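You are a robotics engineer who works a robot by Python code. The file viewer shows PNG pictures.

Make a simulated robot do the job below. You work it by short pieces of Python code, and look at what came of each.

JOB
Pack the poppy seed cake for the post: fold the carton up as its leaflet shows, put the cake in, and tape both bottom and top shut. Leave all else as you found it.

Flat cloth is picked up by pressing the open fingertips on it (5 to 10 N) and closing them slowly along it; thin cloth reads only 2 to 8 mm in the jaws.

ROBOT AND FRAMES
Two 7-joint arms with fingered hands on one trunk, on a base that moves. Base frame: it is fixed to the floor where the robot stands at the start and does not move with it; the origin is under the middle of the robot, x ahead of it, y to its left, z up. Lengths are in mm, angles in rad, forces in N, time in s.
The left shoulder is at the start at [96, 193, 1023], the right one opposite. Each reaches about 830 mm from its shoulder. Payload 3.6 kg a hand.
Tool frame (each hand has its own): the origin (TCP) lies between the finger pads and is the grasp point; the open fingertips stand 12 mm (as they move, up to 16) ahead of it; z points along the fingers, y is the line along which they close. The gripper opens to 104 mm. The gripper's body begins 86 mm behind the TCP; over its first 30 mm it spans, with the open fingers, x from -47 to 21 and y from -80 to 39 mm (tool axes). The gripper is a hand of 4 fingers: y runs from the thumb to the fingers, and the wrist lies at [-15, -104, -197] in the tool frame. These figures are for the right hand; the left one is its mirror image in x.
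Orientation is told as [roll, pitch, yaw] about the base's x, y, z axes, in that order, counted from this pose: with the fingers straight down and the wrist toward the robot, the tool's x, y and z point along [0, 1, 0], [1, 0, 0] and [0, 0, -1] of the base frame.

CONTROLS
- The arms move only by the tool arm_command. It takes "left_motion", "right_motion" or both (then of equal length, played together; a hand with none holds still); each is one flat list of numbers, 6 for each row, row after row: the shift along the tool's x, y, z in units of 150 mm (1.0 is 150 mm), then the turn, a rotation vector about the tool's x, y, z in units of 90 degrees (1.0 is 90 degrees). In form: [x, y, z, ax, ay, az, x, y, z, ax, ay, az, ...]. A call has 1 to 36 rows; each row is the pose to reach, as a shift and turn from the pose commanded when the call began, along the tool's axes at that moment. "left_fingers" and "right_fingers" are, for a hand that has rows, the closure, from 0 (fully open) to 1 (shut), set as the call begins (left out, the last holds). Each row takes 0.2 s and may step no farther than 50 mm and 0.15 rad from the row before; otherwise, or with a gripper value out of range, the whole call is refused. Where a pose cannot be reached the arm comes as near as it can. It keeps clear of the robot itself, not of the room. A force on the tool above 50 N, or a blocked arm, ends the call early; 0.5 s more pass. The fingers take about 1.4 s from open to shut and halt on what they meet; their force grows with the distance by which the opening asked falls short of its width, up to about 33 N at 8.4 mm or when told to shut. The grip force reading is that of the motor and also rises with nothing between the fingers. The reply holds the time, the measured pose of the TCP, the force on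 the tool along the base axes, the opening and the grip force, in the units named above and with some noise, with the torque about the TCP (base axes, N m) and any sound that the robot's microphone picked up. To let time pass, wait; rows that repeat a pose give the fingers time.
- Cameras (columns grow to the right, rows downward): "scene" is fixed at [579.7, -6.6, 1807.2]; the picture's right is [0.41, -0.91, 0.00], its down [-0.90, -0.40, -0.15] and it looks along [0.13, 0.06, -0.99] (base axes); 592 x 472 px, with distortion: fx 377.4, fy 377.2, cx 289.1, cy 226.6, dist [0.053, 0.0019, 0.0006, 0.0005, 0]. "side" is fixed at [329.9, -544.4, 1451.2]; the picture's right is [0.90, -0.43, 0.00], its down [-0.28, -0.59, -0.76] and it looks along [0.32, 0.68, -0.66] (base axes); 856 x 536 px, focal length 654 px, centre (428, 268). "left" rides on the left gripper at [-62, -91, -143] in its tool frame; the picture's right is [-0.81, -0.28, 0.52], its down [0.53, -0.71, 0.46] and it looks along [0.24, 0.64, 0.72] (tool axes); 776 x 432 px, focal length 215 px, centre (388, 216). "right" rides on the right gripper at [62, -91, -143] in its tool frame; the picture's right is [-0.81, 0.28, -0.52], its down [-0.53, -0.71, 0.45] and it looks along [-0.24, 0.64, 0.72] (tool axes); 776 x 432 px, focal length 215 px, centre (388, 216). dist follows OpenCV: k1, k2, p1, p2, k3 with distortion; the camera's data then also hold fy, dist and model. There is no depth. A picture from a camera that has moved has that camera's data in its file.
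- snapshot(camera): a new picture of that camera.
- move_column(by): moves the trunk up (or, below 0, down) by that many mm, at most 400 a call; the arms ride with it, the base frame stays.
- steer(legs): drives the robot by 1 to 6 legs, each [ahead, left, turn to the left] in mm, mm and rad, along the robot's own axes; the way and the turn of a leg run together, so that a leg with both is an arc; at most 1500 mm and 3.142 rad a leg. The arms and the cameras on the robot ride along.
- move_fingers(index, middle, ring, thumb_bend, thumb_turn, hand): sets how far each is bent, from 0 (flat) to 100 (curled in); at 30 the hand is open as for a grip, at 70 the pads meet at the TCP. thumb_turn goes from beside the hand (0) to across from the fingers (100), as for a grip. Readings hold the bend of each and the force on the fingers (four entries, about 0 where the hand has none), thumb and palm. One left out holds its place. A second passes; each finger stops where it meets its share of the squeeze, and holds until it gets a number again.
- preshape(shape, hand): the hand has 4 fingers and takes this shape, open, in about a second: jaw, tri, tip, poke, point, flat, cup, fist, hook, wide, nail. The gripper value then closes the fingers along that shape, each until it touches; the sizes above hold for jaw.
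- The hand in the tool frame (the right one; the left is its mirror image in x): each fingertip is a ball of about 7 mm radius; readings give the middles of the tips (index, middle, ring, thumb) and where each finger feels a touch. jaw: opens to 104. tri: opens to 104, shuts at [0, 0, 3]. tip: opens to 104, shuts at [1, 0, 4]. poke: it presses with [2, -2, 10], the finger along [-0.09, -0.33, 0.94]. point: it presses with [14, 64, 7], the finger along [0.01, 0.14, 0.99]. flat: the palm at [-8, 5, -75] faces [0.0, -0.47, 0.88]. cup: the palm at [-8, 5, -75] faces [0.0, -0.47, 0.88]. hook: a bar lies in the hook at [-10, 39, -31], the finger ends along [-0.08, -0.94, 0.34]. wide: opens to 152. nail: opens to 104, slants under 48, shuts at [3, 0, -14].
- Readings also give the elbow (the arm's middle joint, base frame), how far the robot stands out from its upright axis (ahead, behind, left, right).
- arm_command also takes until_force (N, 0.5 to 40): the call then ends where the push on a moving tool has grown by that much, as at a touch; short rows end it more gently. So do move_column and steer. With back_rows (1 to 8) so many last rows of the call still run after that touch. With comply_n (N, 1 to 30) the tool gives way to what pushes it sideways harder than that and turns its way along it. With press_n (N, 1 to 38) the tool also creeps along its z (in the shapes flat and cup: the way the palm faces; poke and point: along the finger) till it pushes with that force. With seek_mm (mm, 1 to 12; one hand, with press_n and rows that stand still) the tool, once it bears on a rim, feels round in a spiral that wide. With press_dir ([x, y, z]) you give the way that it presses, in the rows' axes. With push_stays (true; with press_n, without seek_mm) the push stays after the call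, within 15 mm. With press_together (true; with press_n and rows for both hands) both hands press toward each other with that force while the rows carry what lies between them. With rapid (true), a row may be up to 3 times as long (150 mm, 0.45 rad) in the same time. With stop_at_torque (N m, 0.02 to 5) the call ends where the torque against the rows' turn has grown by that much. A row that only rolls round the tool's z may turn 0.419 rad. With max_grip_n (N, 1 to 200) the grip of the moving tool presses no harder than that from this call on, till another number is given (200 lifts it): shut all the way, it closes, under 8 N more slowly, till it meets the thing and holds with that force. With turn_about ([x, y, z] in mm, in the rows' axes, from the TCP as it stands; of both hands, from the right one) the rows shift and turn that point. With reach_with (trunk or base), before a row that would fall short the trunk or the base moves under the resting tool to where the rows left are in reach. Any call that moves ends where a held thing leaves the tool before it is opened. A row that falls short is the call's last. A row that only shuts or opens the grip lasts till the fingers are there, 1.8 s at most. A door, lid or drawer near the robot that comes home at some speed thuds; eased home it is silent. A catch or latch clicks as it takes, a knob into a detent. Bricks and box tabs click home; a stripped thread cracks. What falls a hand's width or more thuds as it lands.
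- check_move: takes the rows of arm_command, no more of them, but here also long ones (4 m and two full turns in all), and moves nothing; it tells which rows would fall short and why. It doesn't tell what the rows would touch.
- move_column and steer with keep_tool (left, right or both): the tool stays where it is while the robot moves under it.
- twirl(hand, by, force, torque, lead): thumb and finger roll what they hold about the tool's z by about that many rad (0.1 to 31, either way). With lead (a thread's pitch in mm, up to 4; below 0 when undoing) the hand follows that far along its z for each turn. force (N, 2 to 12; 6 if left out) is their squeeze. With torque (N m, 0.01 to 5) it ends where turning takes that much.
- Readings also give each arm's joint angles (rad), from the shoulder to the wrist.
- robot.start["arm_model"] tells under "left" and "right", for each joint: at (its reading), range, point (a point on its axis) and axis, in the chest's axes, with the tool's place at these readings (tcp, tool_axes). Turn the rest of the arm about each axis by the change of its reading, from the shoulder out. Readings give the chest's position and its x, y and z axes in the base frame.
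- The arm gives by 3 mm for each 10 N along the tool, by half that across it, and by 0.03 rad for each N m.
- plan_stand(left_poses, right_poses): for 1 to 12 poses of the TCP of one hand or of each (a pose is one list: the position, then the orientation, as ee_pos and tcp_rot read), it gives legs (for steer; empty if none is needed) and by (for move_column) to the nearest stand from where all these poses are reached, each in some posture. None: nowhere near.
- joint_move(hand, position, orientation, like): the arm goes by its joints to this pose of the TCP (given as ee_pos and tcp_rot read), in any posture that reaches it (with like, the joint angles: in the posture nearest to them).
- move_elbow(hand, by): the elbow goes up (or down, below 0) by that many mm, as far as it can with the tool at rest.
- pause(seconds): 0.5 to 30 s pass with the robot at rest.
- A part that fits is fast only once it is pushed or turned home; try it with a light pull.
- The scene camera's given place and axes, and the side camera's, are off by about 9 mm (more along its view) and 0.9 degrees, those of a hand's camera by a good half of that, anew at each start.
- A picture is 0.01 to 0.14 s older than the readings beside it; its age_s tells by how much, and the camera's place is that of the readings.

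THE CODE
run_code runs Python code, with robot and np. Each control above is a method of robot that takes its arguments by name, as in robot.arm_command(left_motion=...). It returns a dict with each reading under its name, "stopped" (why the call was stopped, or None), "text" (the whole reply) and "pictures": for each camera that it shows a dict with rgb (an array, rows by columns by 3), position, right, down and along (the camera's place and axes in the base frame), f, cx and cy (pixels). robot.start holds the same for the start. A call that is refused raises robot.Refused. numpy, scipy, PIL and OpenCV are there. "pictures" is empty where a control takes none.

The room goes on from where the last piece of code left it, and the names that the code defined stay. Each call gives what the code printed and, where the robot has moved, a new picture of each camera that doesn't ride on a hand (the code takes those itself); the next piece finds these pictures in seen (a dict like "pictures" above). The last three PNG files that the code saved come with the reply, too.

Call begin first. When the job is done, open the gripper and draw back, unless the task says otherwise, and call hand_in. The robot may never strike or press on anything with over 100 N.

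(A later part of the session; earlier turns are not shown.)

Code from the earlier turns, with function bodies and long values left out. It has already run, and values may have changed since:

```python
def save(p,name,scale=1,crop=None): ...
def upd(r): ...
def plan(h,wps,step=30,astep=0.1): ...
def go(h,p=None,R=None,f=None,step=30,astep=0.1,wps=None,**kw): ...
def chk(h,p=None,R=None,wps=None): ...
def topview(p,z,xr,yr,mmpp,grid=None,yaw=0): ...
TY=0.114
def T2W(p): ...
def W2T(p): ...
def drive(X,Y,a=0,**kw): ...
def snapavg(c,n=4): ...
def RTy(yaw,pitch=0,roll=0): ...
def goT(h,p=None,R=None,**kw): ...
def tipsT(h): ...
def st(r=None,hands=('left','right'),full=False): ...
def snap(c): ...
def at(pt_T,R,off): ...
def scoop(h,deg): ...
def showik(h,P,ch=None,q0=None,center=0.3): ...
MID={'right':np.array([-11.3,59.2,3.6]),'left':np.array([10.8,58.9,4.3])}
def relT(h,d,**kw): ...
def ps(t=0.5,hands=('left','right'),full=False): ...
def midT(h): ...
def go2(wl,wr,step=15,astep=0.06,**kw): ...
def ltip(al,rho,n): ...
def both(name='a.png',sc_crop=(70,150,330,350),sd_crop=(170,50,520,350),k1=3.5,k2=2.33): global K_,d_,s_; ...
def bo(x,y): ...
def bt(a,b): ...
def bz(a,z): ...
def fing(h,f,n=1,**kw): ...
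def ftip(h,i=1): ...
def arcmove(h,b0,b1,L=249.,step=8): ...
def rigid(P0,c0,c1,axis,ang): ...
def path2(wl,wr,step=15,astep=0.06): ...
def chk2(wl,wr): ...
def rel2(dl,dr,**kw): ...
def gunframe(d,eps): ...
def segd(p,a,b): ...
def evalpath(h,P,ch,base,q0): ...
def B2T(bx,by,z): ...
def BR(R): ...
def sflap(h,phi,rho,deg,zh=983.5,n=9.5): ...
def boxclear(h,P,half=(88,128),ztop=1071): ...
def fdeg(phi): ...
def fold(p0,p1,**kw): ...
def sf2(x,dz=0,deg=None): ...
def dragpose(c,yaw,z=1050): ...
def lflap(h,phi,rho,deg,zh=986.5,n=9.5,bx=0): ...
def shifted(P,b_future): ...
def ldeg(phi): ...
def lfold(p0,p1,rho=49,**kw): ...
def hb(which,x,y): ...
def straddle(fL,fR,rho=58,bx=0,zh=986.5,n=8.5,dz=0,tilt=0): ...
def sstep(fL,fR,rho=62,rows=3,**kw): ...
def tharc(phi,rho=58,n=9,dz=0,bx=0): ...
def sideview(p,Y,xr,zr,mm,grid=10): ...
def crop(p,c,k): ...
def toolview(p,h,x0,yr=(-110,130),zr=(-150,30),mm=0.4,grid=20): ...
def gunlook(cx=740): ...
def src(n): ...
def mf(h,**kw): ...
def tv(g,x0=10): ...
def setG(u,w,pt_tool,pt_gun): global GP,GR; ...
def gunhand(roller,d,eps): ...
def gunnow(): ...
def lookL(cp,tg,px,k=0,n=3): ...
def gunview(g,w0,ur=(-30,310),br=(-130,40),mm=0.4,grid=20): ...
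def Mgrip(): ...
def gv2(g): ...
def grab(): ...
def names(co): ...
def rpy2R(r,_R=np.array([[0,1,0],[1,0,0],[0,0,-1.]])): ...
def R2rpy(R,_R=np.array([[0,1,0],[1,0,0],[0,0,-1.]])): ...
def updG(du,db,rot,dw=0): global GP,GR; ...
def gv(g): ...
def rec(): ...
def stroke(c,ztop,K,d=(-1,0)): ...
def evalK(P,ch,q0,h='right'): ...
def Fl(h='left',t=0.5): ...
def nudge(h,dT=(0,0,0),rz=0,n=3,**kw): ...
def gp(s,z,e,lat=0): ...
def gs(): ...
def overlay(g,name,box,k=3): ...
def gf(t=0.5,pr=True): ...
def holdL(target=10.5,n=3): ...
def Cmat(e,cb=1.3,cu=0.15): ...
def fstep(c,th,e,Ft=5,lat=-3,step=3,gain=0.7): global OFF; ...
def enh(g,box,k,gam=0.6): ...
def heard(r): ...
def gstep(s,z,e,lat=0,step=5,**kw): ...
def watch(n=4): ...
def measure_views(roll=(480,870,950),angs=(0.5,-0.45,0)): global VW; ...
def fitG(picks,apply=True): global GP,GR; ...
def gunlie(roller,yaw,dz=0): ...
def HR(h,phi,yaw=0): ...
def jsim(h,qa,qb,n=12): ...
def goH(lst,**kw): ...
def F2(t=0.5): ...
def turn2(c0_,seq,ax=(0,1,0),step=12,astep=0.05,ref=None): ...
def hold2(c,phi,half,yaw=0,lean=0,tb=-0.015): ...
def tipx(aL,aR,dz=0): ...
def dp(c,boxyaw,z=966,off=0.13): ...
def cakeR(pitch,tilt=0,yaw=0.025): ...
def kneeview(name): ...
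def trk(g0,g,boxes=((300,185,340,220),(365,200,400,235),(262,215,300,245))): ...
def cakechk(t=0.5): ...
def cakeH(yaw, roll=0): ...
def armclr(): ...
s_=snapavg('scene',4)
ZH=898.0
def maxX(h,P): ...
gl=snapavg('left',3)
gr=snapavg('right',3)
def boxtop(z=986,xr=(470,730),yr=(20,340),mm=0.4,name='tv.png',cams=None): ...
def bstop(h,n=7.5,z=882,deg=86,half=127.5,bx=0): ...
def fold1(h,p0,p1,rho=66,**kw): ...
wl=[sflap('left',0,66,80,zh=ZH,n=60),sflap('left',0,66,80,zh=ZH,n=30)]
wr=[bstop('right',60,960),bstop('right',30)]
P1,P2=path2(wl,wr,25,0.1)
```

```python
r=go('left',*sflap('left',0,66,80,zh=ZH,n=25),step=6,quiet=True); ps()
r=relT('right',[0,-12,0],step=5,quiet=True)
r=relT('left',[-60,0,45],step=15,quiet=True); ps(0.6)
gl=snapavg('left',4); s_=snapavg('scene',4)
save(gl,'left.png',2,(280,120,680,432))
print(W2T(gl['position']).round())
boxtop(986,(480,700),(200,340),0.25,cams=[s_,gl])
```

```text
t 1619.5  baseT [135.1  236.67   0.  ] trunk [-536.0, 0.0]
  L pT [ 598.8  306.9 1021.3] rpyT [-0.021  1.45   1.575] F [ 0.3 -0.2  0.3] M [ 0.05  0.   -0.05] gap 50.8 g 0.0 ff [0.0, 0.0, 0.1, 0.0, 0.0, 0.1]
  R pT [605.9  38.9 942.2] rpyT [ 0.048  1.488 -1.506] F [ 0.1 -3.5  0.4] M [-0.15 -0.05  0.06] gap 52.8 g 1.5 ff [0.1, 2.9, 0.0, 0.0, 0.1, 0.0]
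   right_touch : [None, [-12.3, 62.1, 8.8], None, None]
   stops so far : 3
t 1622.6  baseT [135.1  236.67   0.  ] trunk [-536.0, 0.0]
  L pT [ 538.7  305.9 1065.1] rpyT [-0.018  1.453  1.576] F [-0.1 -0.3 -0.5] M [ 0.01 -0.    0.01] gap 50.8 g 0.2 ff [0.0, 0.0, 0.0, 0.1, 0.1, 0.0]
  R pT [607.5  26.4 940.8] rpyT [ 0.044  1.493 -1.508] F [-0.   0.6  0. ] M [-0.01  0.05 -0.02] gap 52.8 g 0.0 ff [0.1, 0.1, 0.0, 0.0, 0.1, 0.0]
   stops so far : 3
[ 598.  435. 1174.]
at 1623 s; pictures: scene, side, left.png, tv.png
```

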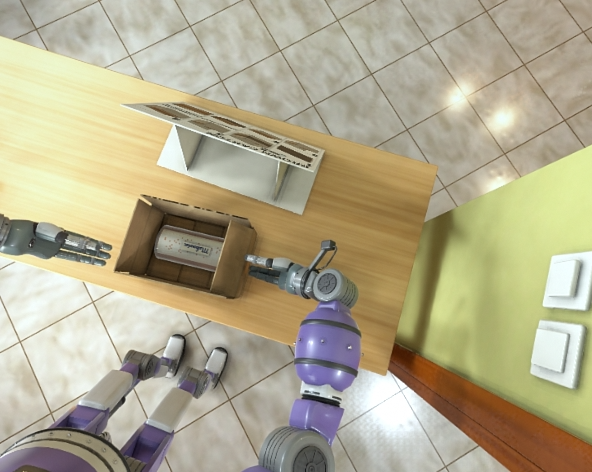

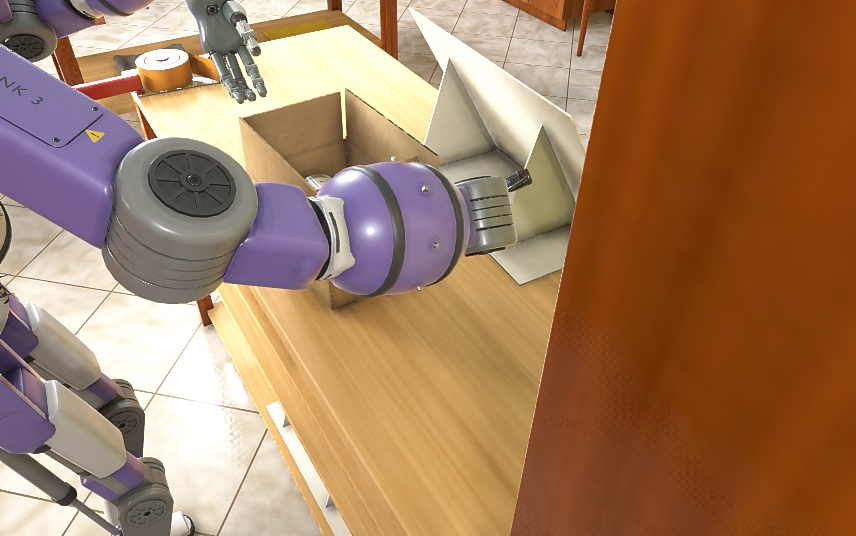

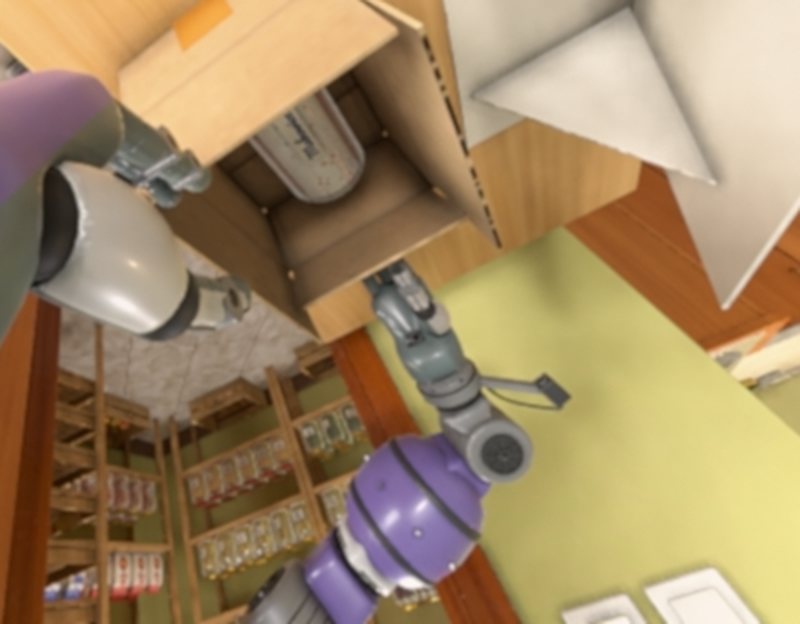

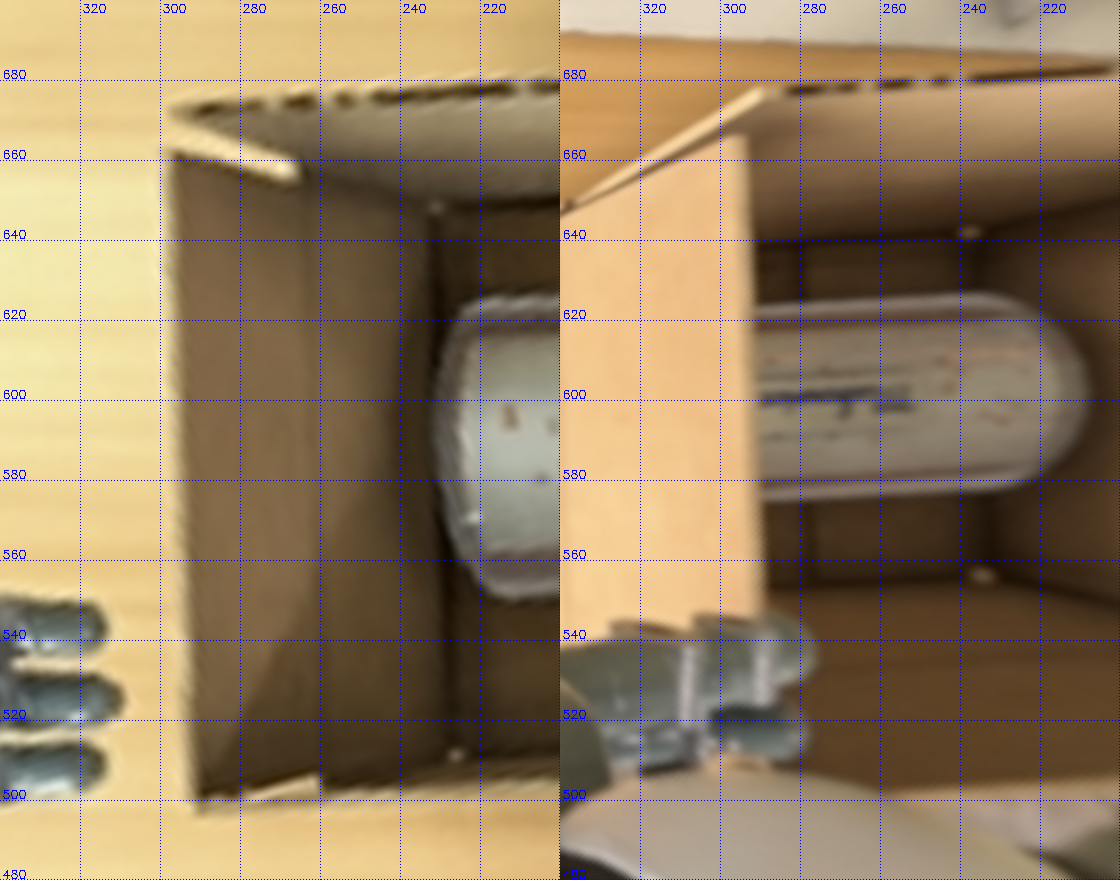

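```python
r=go('left',wps=[sflap('left',0,66,80,zh=ZH,n=45)],step=15,quiet=True)
r=relT('right',[0,-40,110],step=20,quiet=True)
upd(robot.preshape(shape='jaw',hand='right'))
W=[(T2W([540,-20,1070]),RTy(0.05,0,0.3)),(T2W([505,120,1045]),RTy(0.05))]
print(chk('right',wps=W)[:200],boxclear('right',plan('right',W),ztop=987)); showik('right',W)
s_=snapavg('scene',4); boxtop(986,(470,730),(20,340),0.35)
```

```text
every row is in reach
right fingertips at the last pose, as now bent (base frame): [[546.0, 192.0, 1042.0], [549.0, 176.0, 1041.0], [552.0, 160.0, 1045.0], [433.0, 167.0, 1044.0]] 46.399999999999636
r err 0.0 0.0 q [ 0.94  1.42 -0.97  2.15  1.16 -0.84  0.86] elb [ 202. -262. 1277.] wr [ 439.  -98. 1254.]
r err 0.0 0.0 q [ 1.29  0.9  -1.43  2.38  0.64 -1.52  1.4 ] elb [ 341. -183. 1234.] wr [ 401.  100. 1242.]
at 1627 s; pictures: scene, side, tv.png
```

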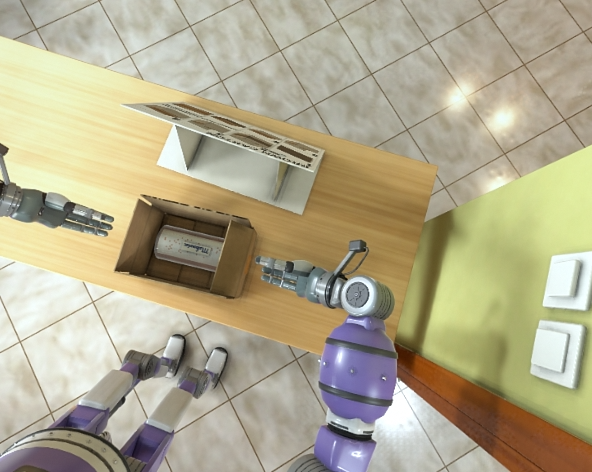

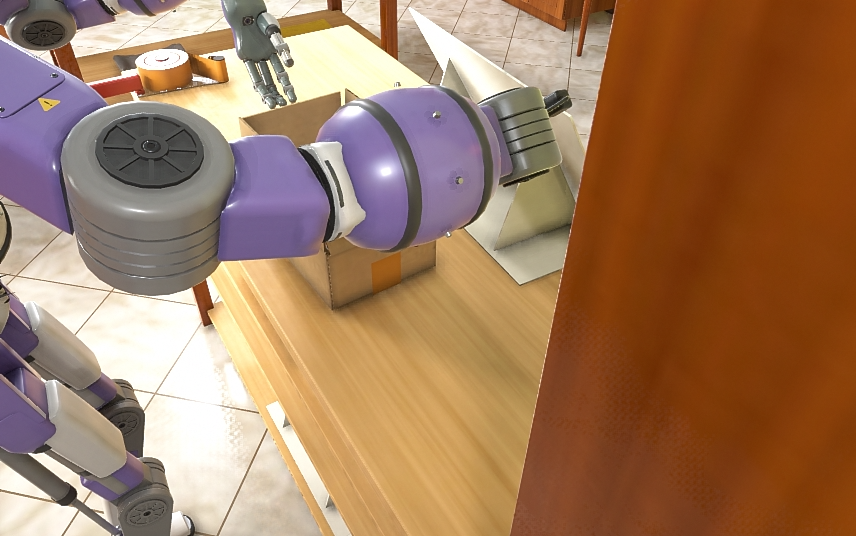

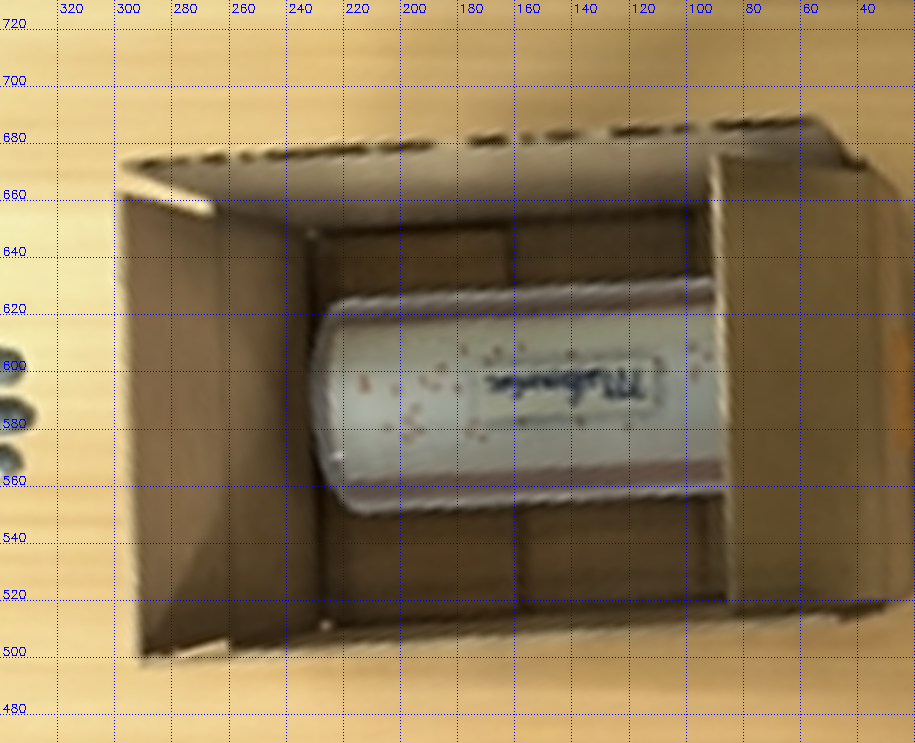

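```python
BOX=dict(c=np.array([590.,171.5]),yaw=0.045)
drive(100,200,0,keep_tool='both')
RP=RTy(0.18)
r=go('right',wps=[(T2W([540,-20,1070]),RTy(0.05,0,0.3)),(T2W([507,150,1035]),RP)],f=0.5,step=20,quiet=True); print(r['stopped'],W2T(r['right_elbow']).round())
r=goT('right',[507,160,968],RP,step=8,quiet=True,until_force=3); print(r['stopped']); print(tipsT('right').round())
r=fing('right',0.85,3); r=fing('right',1.0,3,max_grip_n=15); ps(0.5,['right'],True)
r=relT('right',[0,0,-2.5],step=1,quiet=True); Fl('right')
for i in range(3):
    r=relT('right',[-4,0,-0.3],step=1.5,quiet=True); Fl('right')
gr=snapavg('right',3); gl=snapavg('left',3); s_=snapavg('scene',3)
save(np.hstack([gl['rgb'][:,300:],gr['rgb'][:,:476]]),'b.png',1.7)
boxtop(986,(470,700),(200,340),0.25,cams=[s_,gl,gr])
```

```text
drive None [103.615 197.294  -0.002]
None [ 339. -160. 1187.]
None
[[539. 173. 965.]
 [543. 157. 965.]
 [547. 140. 968.]
 [476. 155. 966.]]
t 1642.5  baseT [103.75 197.58  -0.  ] trunk [-536.0, 0.0]
  R pT [508.9 161.4 968.7] rpyT [-0.001  0.002  0.181] F [ 0.6  0.1 -0.4] M [-0.   -0.02  0.07] gap 1.3 g 15.0 ff [7.5, 2.7, 3.0, 0.0, 12.4, 0.0]
     q [1.063, 0.62, -1.372, 2.061, 0.443, -1.407, 1.218] elbowT [ 330. -149. 1159.] tips [[4.5, 5.9, 3.1], [-11.0, 4.5, 3.4], [-28.8, 2.1, 1.5], [0.4, -7.6, 2.1]] [70.0, 71.0, 71.0, 69.0, 100.0]
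   right_touch : [[6.2, 1.1, 2.8], [-10.7, -1.0, 3.3], [-26.9, -2.2, -0.7], [0.2, -3.3, 3.2]]
   stops so far : 3
r [509.2 160.8 967.3] F [ 0.1 -0.6  4.4] M [-0.02  0.02  0.08] [7.5, 2.4, 3.6, 0.0, 14.0, 0.0]
r [505.9 159.9 968.5] F [ 2.3 -0.8  4.7] M [-0.05 -0.03  0.1 ] [8.2, 2.7, 3.9, 0.0, 12.9, 0.0]
r [501.9 159.4 967.3] F [ 2.9 -0.1  6.2] M [-0.05 -0.05  0.08] [8.3, 3.1, 4.2, 0.1, 12.6, 0.1]
r [497.5 160.7 967.9] F [ 3.4 -0.9  3.1] M [ 0.01 -0.05  0.08] [8.7, 3.4, 3.5, 0.0, 12.1, 0.0]
at 1648 s; pictures: scene, side, b.png, tv.png
```

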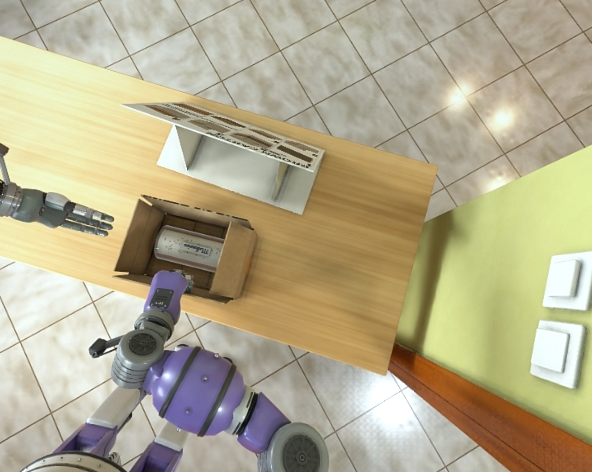

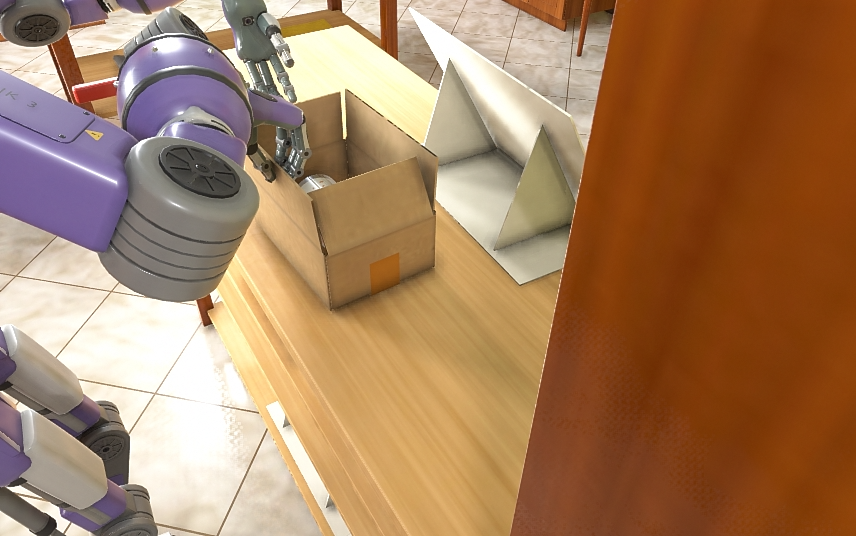

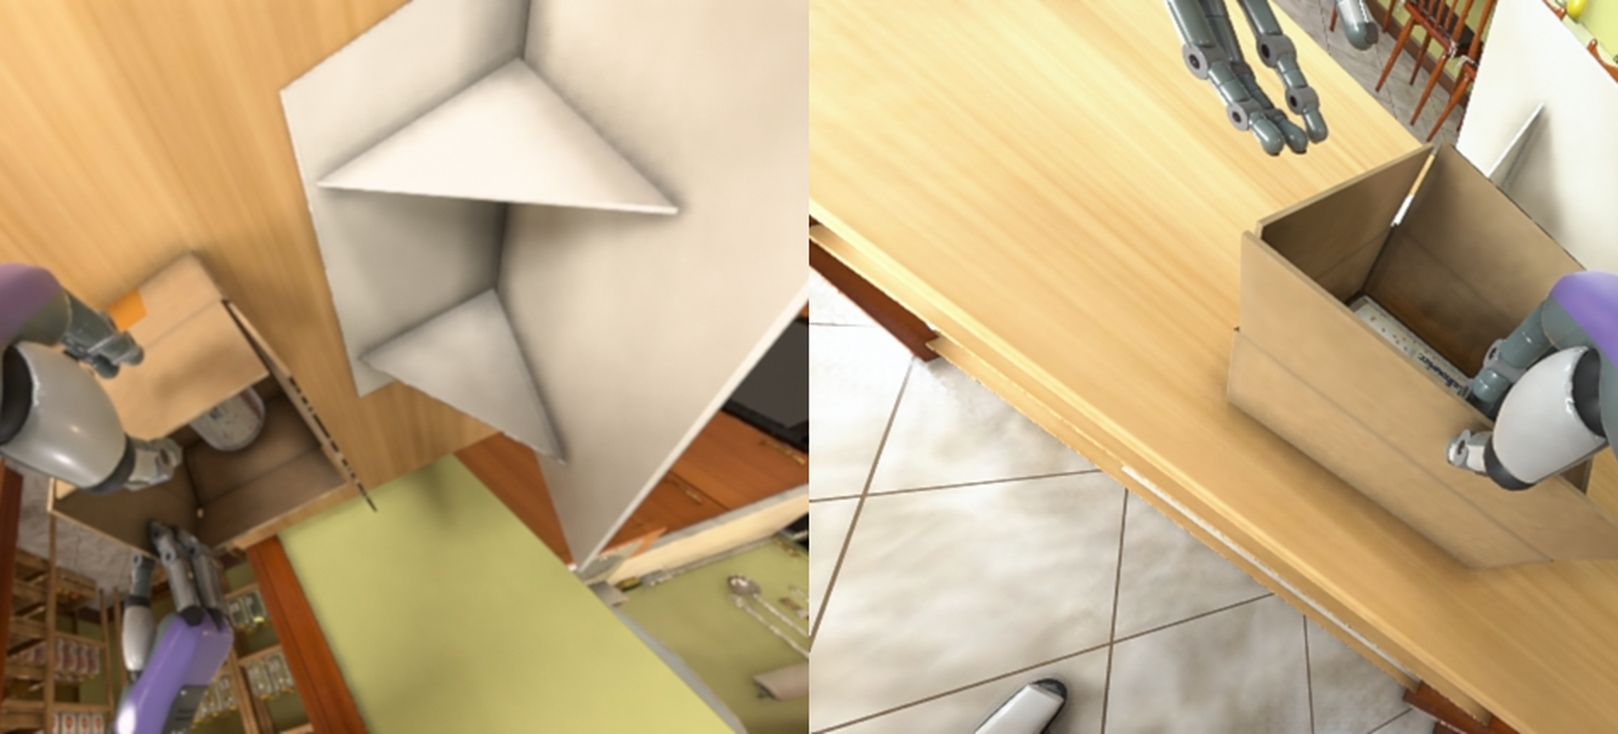

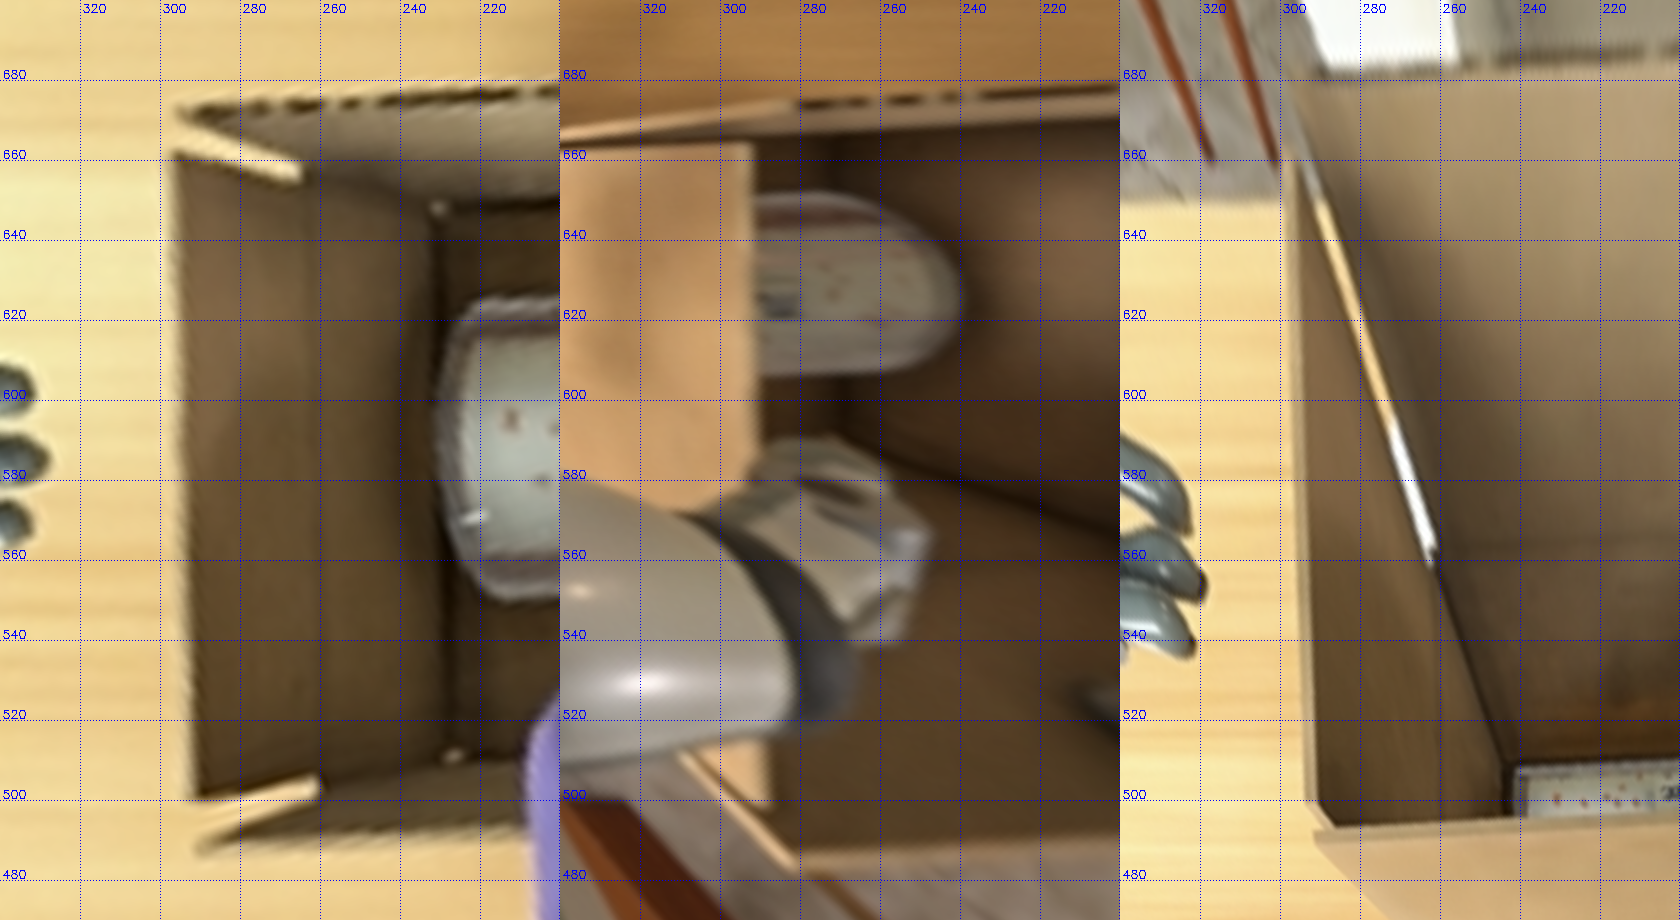

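```python
def sfl(h,phi,rho=64,deg=None,n=9.5,bx=0):
    s=1 if h=='left' else -1; a=np.radians(phi)
    return at(B2T(bx,s*(126-rho*np.sin(a)+n*np.cos(a)),ZH+rho*np.cos(a)+n*np.sin(a)),BR(scoop(h,deg or fdeg(phi))),MID[h])
def foldto(h,phis,lim=8,pf=sfl,**kw):
    for x in phis:
        r=go(h,*pf(h,x,**kw),step=6,astep=0.05,quiet=True); r=upd(robot.pause(seconds=0.5))
        F=W2T(r[h+'_mean force']); o='right' if h=='left' else 'left'
        print(x,'F',F.round(1),r[h+'_finger forces'][:5],'tip',tipsT(h)[1].round(),'| other',W2T(r[o+'_mean force']).round(1))
        if np.linalg.norm(F)>lim: print('too much'); return False
    return True
r=go('left',*sfl('left',3,n=14,bx=-20),step=10,quiet=True)
ok=foldto('left',[4,10,17,25,35,45,55],bx=-20)
gr=snapavg('right',2); both(sd_crop=(200,50,550,350)); save(gr,'right.png',2,(150,0,550,330))
```

```text
4 F [-0.4  1.2 -0.3] [0.0, 1.6, 0.0, 0.0, 0.0] tip [563. 304. 964.] | other [ 2.9 -1.5  3.9]
10 F [-1.1  3.2  0.2] [0.0, 2.4, 0.1, 0.0, 0.0] tip [566. 294. 962.] | other [ 2.3 -1.5  3.5]
17 F [0.8 3.2 0.9] [1.9, 0.8, 0.1, 0.0, 0.0] tip [559. 289. 961.] | other [ 2.  -1.4  3.4]
25 F [0.4 2.4 1.6] [3.0, 0.1, 0.0, 0.1, 0.0] tip [558. 287. 951.] | other [ 1.4 -1.9  3.6]
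35 F [-0.3  3.   3.6] [0.0, 4.7, 0.0, 0.0, 0.0] tip [566. 278. 944.] | other [ 2.3 -0.6  3.5]
45 F [-1.2  4.4  2.3] [0.1, 4.5, 0.0, 0.1, 0.1] tip [571. 264. 943.] | other [ 2.3 -1.3  3.5]
55 F [-0.4  3.   2. ] [0.0, 3.4, 0.0, 0.0, 0.0] tip [573. 254. 934.] | other [ 2.1 -0.8  3.5]
at 1661 s; pictures: scene, side, a.png, right.png
```

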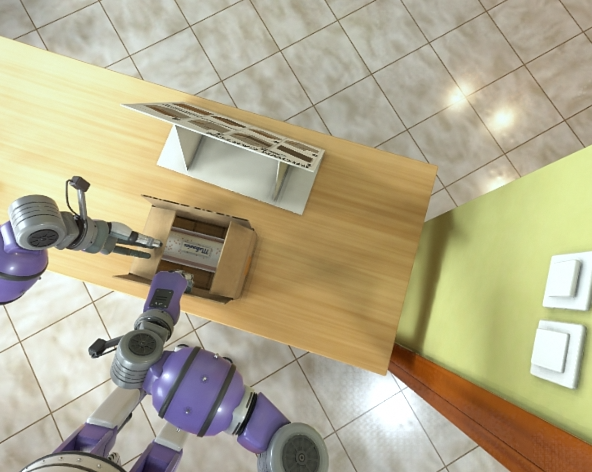

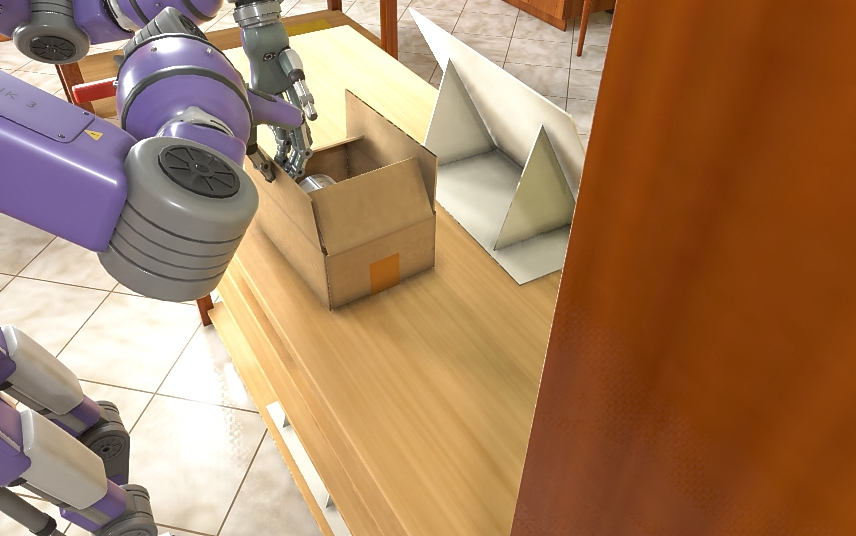

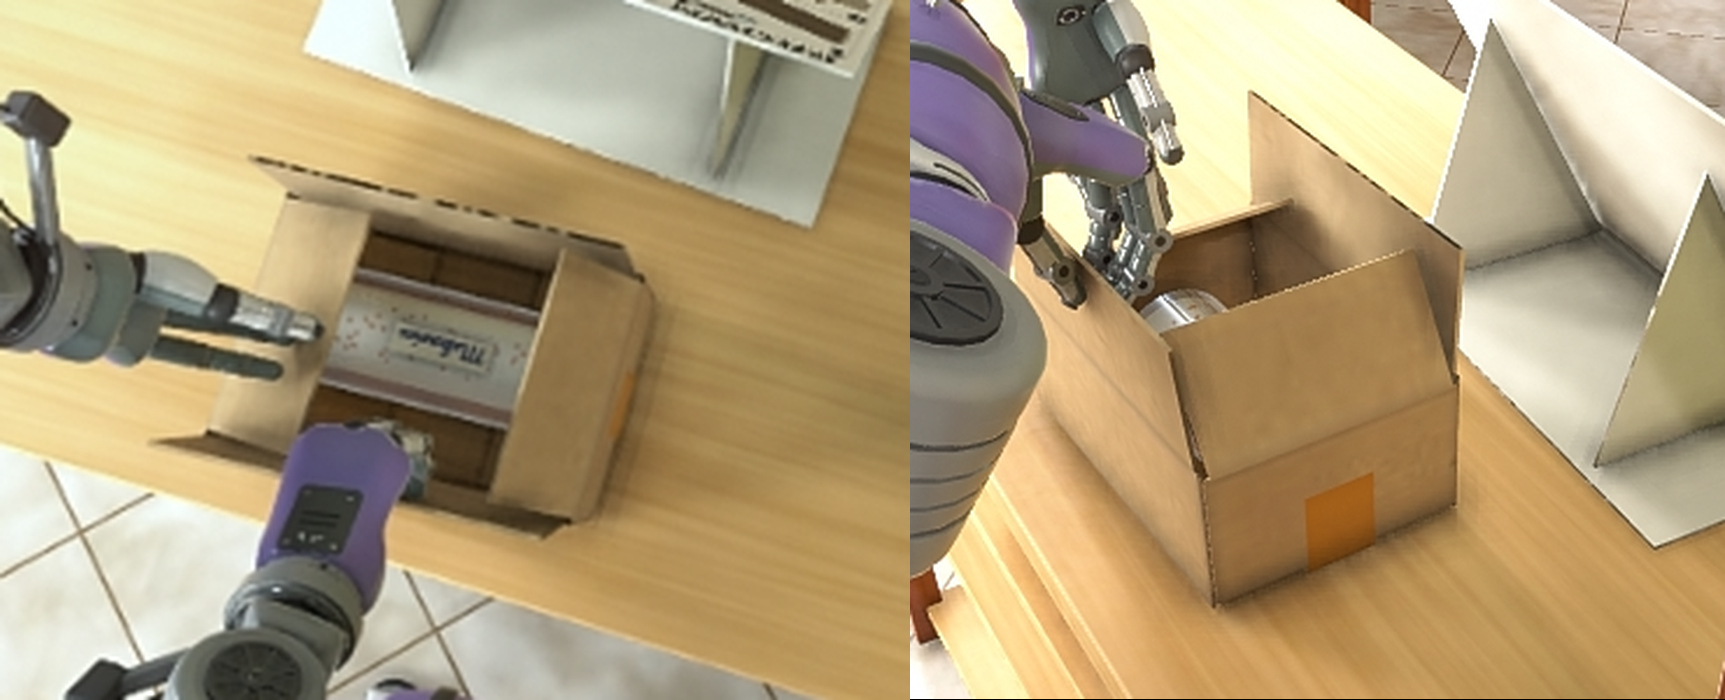

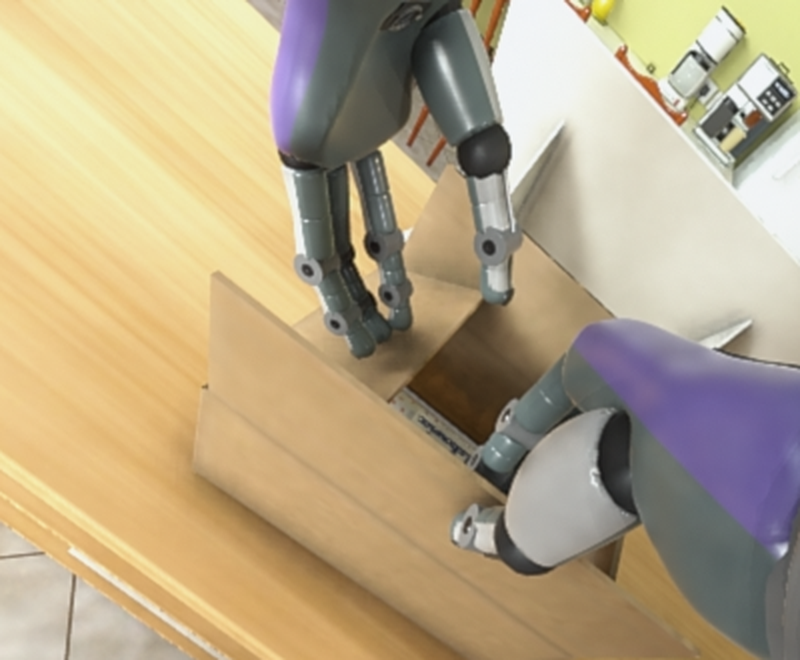

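```python
r=relT('right',[6,0,1.5],step=2,quiet=True); Fl('right')
r=fing('right',0.6,4,max_grip_n=200)
r=relT('right',[0,-10,70],step=12,quiet=True)
r=go('right',wps=[(T2W([540,-20,1070]),RTy(0.05,0,0.3))],step=20,quiet=True)
upd(robot.move_fingers(hand='right',index=30,middle=30,ring=30,thumb_turn=97,thumb_bend=70))
ok=foldto('left',[65,78,90],bx=-8)
W=[sfl('right',20,n=55),sfl('right',25,n=22)]
print(chk('right',wps=W)[:100])
r=go('right',wps=W,step=15,quiet=True); ps()
both(sd_crop=(200,50,550,350))
```

```text
r [501.6 159.6 968.4] F [-0.1  0.   3. ] M [ 0.05 -0.03 -0.03] [8.6, 2.5, 0.7, 0.1, 11.4, 0.0]
65 F [-0.5  1.2  2.5] [0.1, 6.0, 0.0, 0.0, 0.0] tip [587. 247. 930.] | other [-0.4 -0.1  0.2]
78 F [-0.3  1.4  3.2] [0.0, 6.1, 0.0, 0.0, 0.0] tip [589. 240. 915.] | other [ 0.3 -0.1 -0.1]
90 F [0.7 0.2 2.9] [0.0, 6.6, 0.1, 0.0, 0.1] tip [590. 236. 903.] | other [-0.   0.1  0.3]
every row is in reach
right fingertips at the last pose, as now bent (base frame): [[602.0, 124.0, 9
t 1679.6  baseT [103.75 197.58  -0.  ] trunk [-536.0, 0.0]
  L pT [592.2 201.5 955.8] rpyT [0.008 0.914 1.618] F [0.4 0.5 1.5] M [ 0.07 -0.02 -0.03] gap 48.7 g 0.0 ff [0.0, 0.0, 0.0, 0.0, 0.0, 0.0]
  R pT [ 606.5   69.5 1020.9] rpyT [-0.006  1.251 -1.532] F [-0.4 -0.2  0.3] M [ 0.01 -0.02  0.  ] gap 50.8 g 0.1 ff [0.1, 0.0, 0.0, 0.0, 0.0, 0.1]
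   stops so far : 3
at 1680 s; pictures: scene, side, a.png
```

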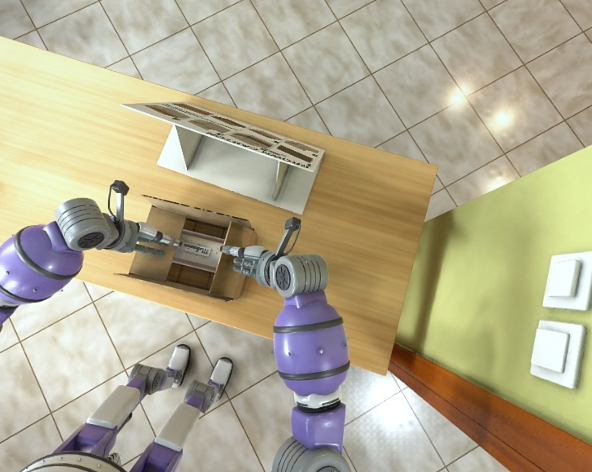

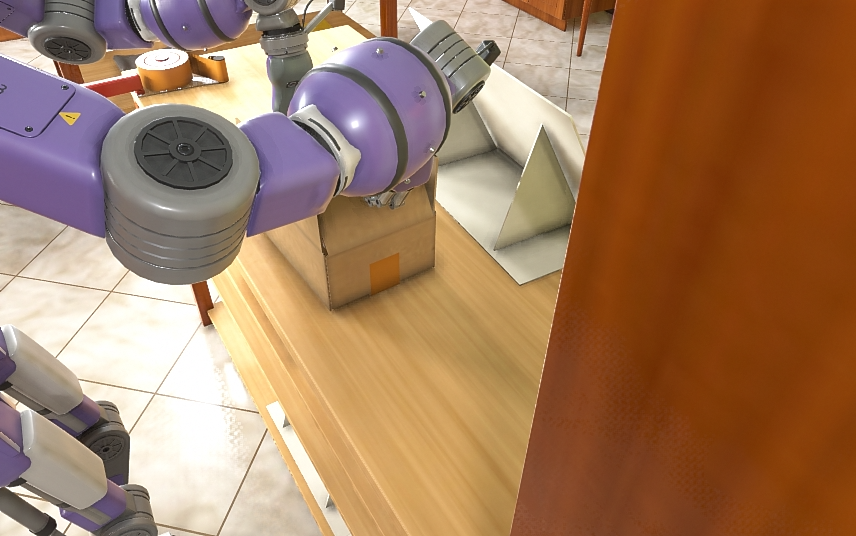

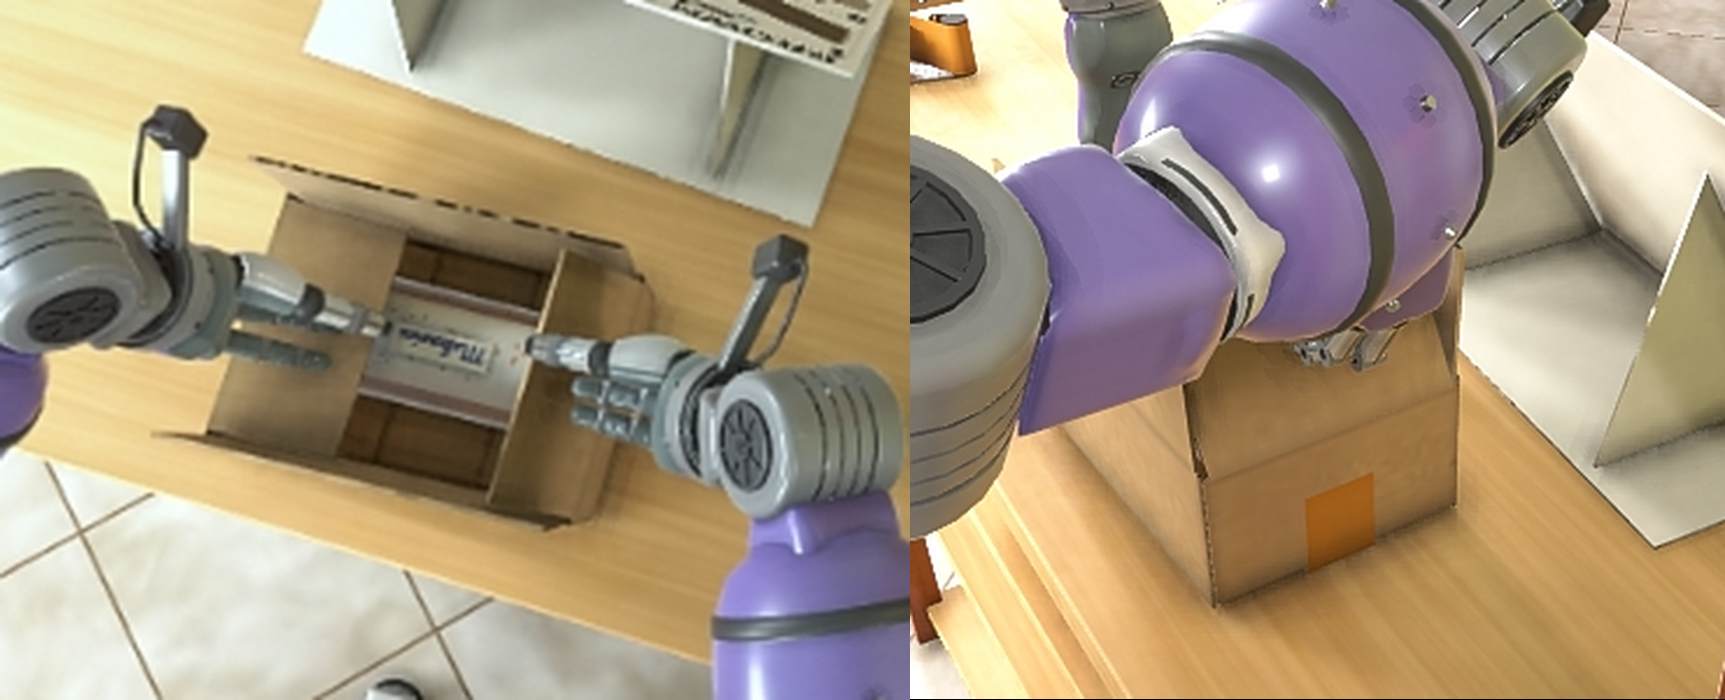

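```python
ok=foldto('right',[30,38,48,60,75,90])
if ok:
    for x in (98,105):
        go2([sfl('left',x,bx=-5)],[sfl('right',x)],step=4,quiet=True); r=upd(robot.pause(seconds=0.6))
        print(x,W2T(r['left_mean force']).round(1),W2T(r['right_mean force']).round(1),tipsT('left')[1].round(),tipsT('right')[1].round())
gl=snapavg('left',3); gr=snapavg('right',3)
both(sd_crop=(200,50,550,350))
save(np.hstack([gl['rgb'][100:380,300:620],gr['rgb'][100:380,156:476]]),'b.png',2.6)
```

```text
30 F [ 0.2 -0.2  0. ] [0.1, 0.0, 0.0, 0.1, 0.1] tip [594.  69. 960.] | other [ 0.6 -0.1  1.8]
38 F [-0.7 -1.1  0.6] [0.1, 1.1, 0.1, 0.0, 0.0] tip [595.  80. 955.] | other [ 0.3 -0.3  1.5]
48 F [ 0.5 -0.9  2.2] [0.1, 4.0, 0.0, 0.0, 0.0] tip [589.  83. 944.] | other [0.3 0.3 1.4]
60 F [-0.7 -1.9  2.4] [0.0, 4.3, 0.1, 0.0, 0.0] tip [599. 103. 942.] | other [0.4 0.  1.6]
75 F [ 0.8 -0.2  2.6] [0.0, 4.6, 0.0, 0.1, 0.0] tip [589. 101. 926.] | other [ 0.1 -0.1  1.5]
90 F [-0.2 -0.5  2.7] [2.8, 0.1, 0.0, 0.0, 0.1] tip [595. 112. 909.] | other [-0.3 -0.   1.3]
98 [-0.6 -0.2  2.1] [-0.3 -0.6  2.3] [592. 234. 897.] [593. 112. 898.]
105 [-0.2 -0.7  2.6] [0.7 1.3 1.9] [593. 238. 886.] [593. 109. 890.]
at 1693 s; pictures: scene, side, a.png, b.png
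```

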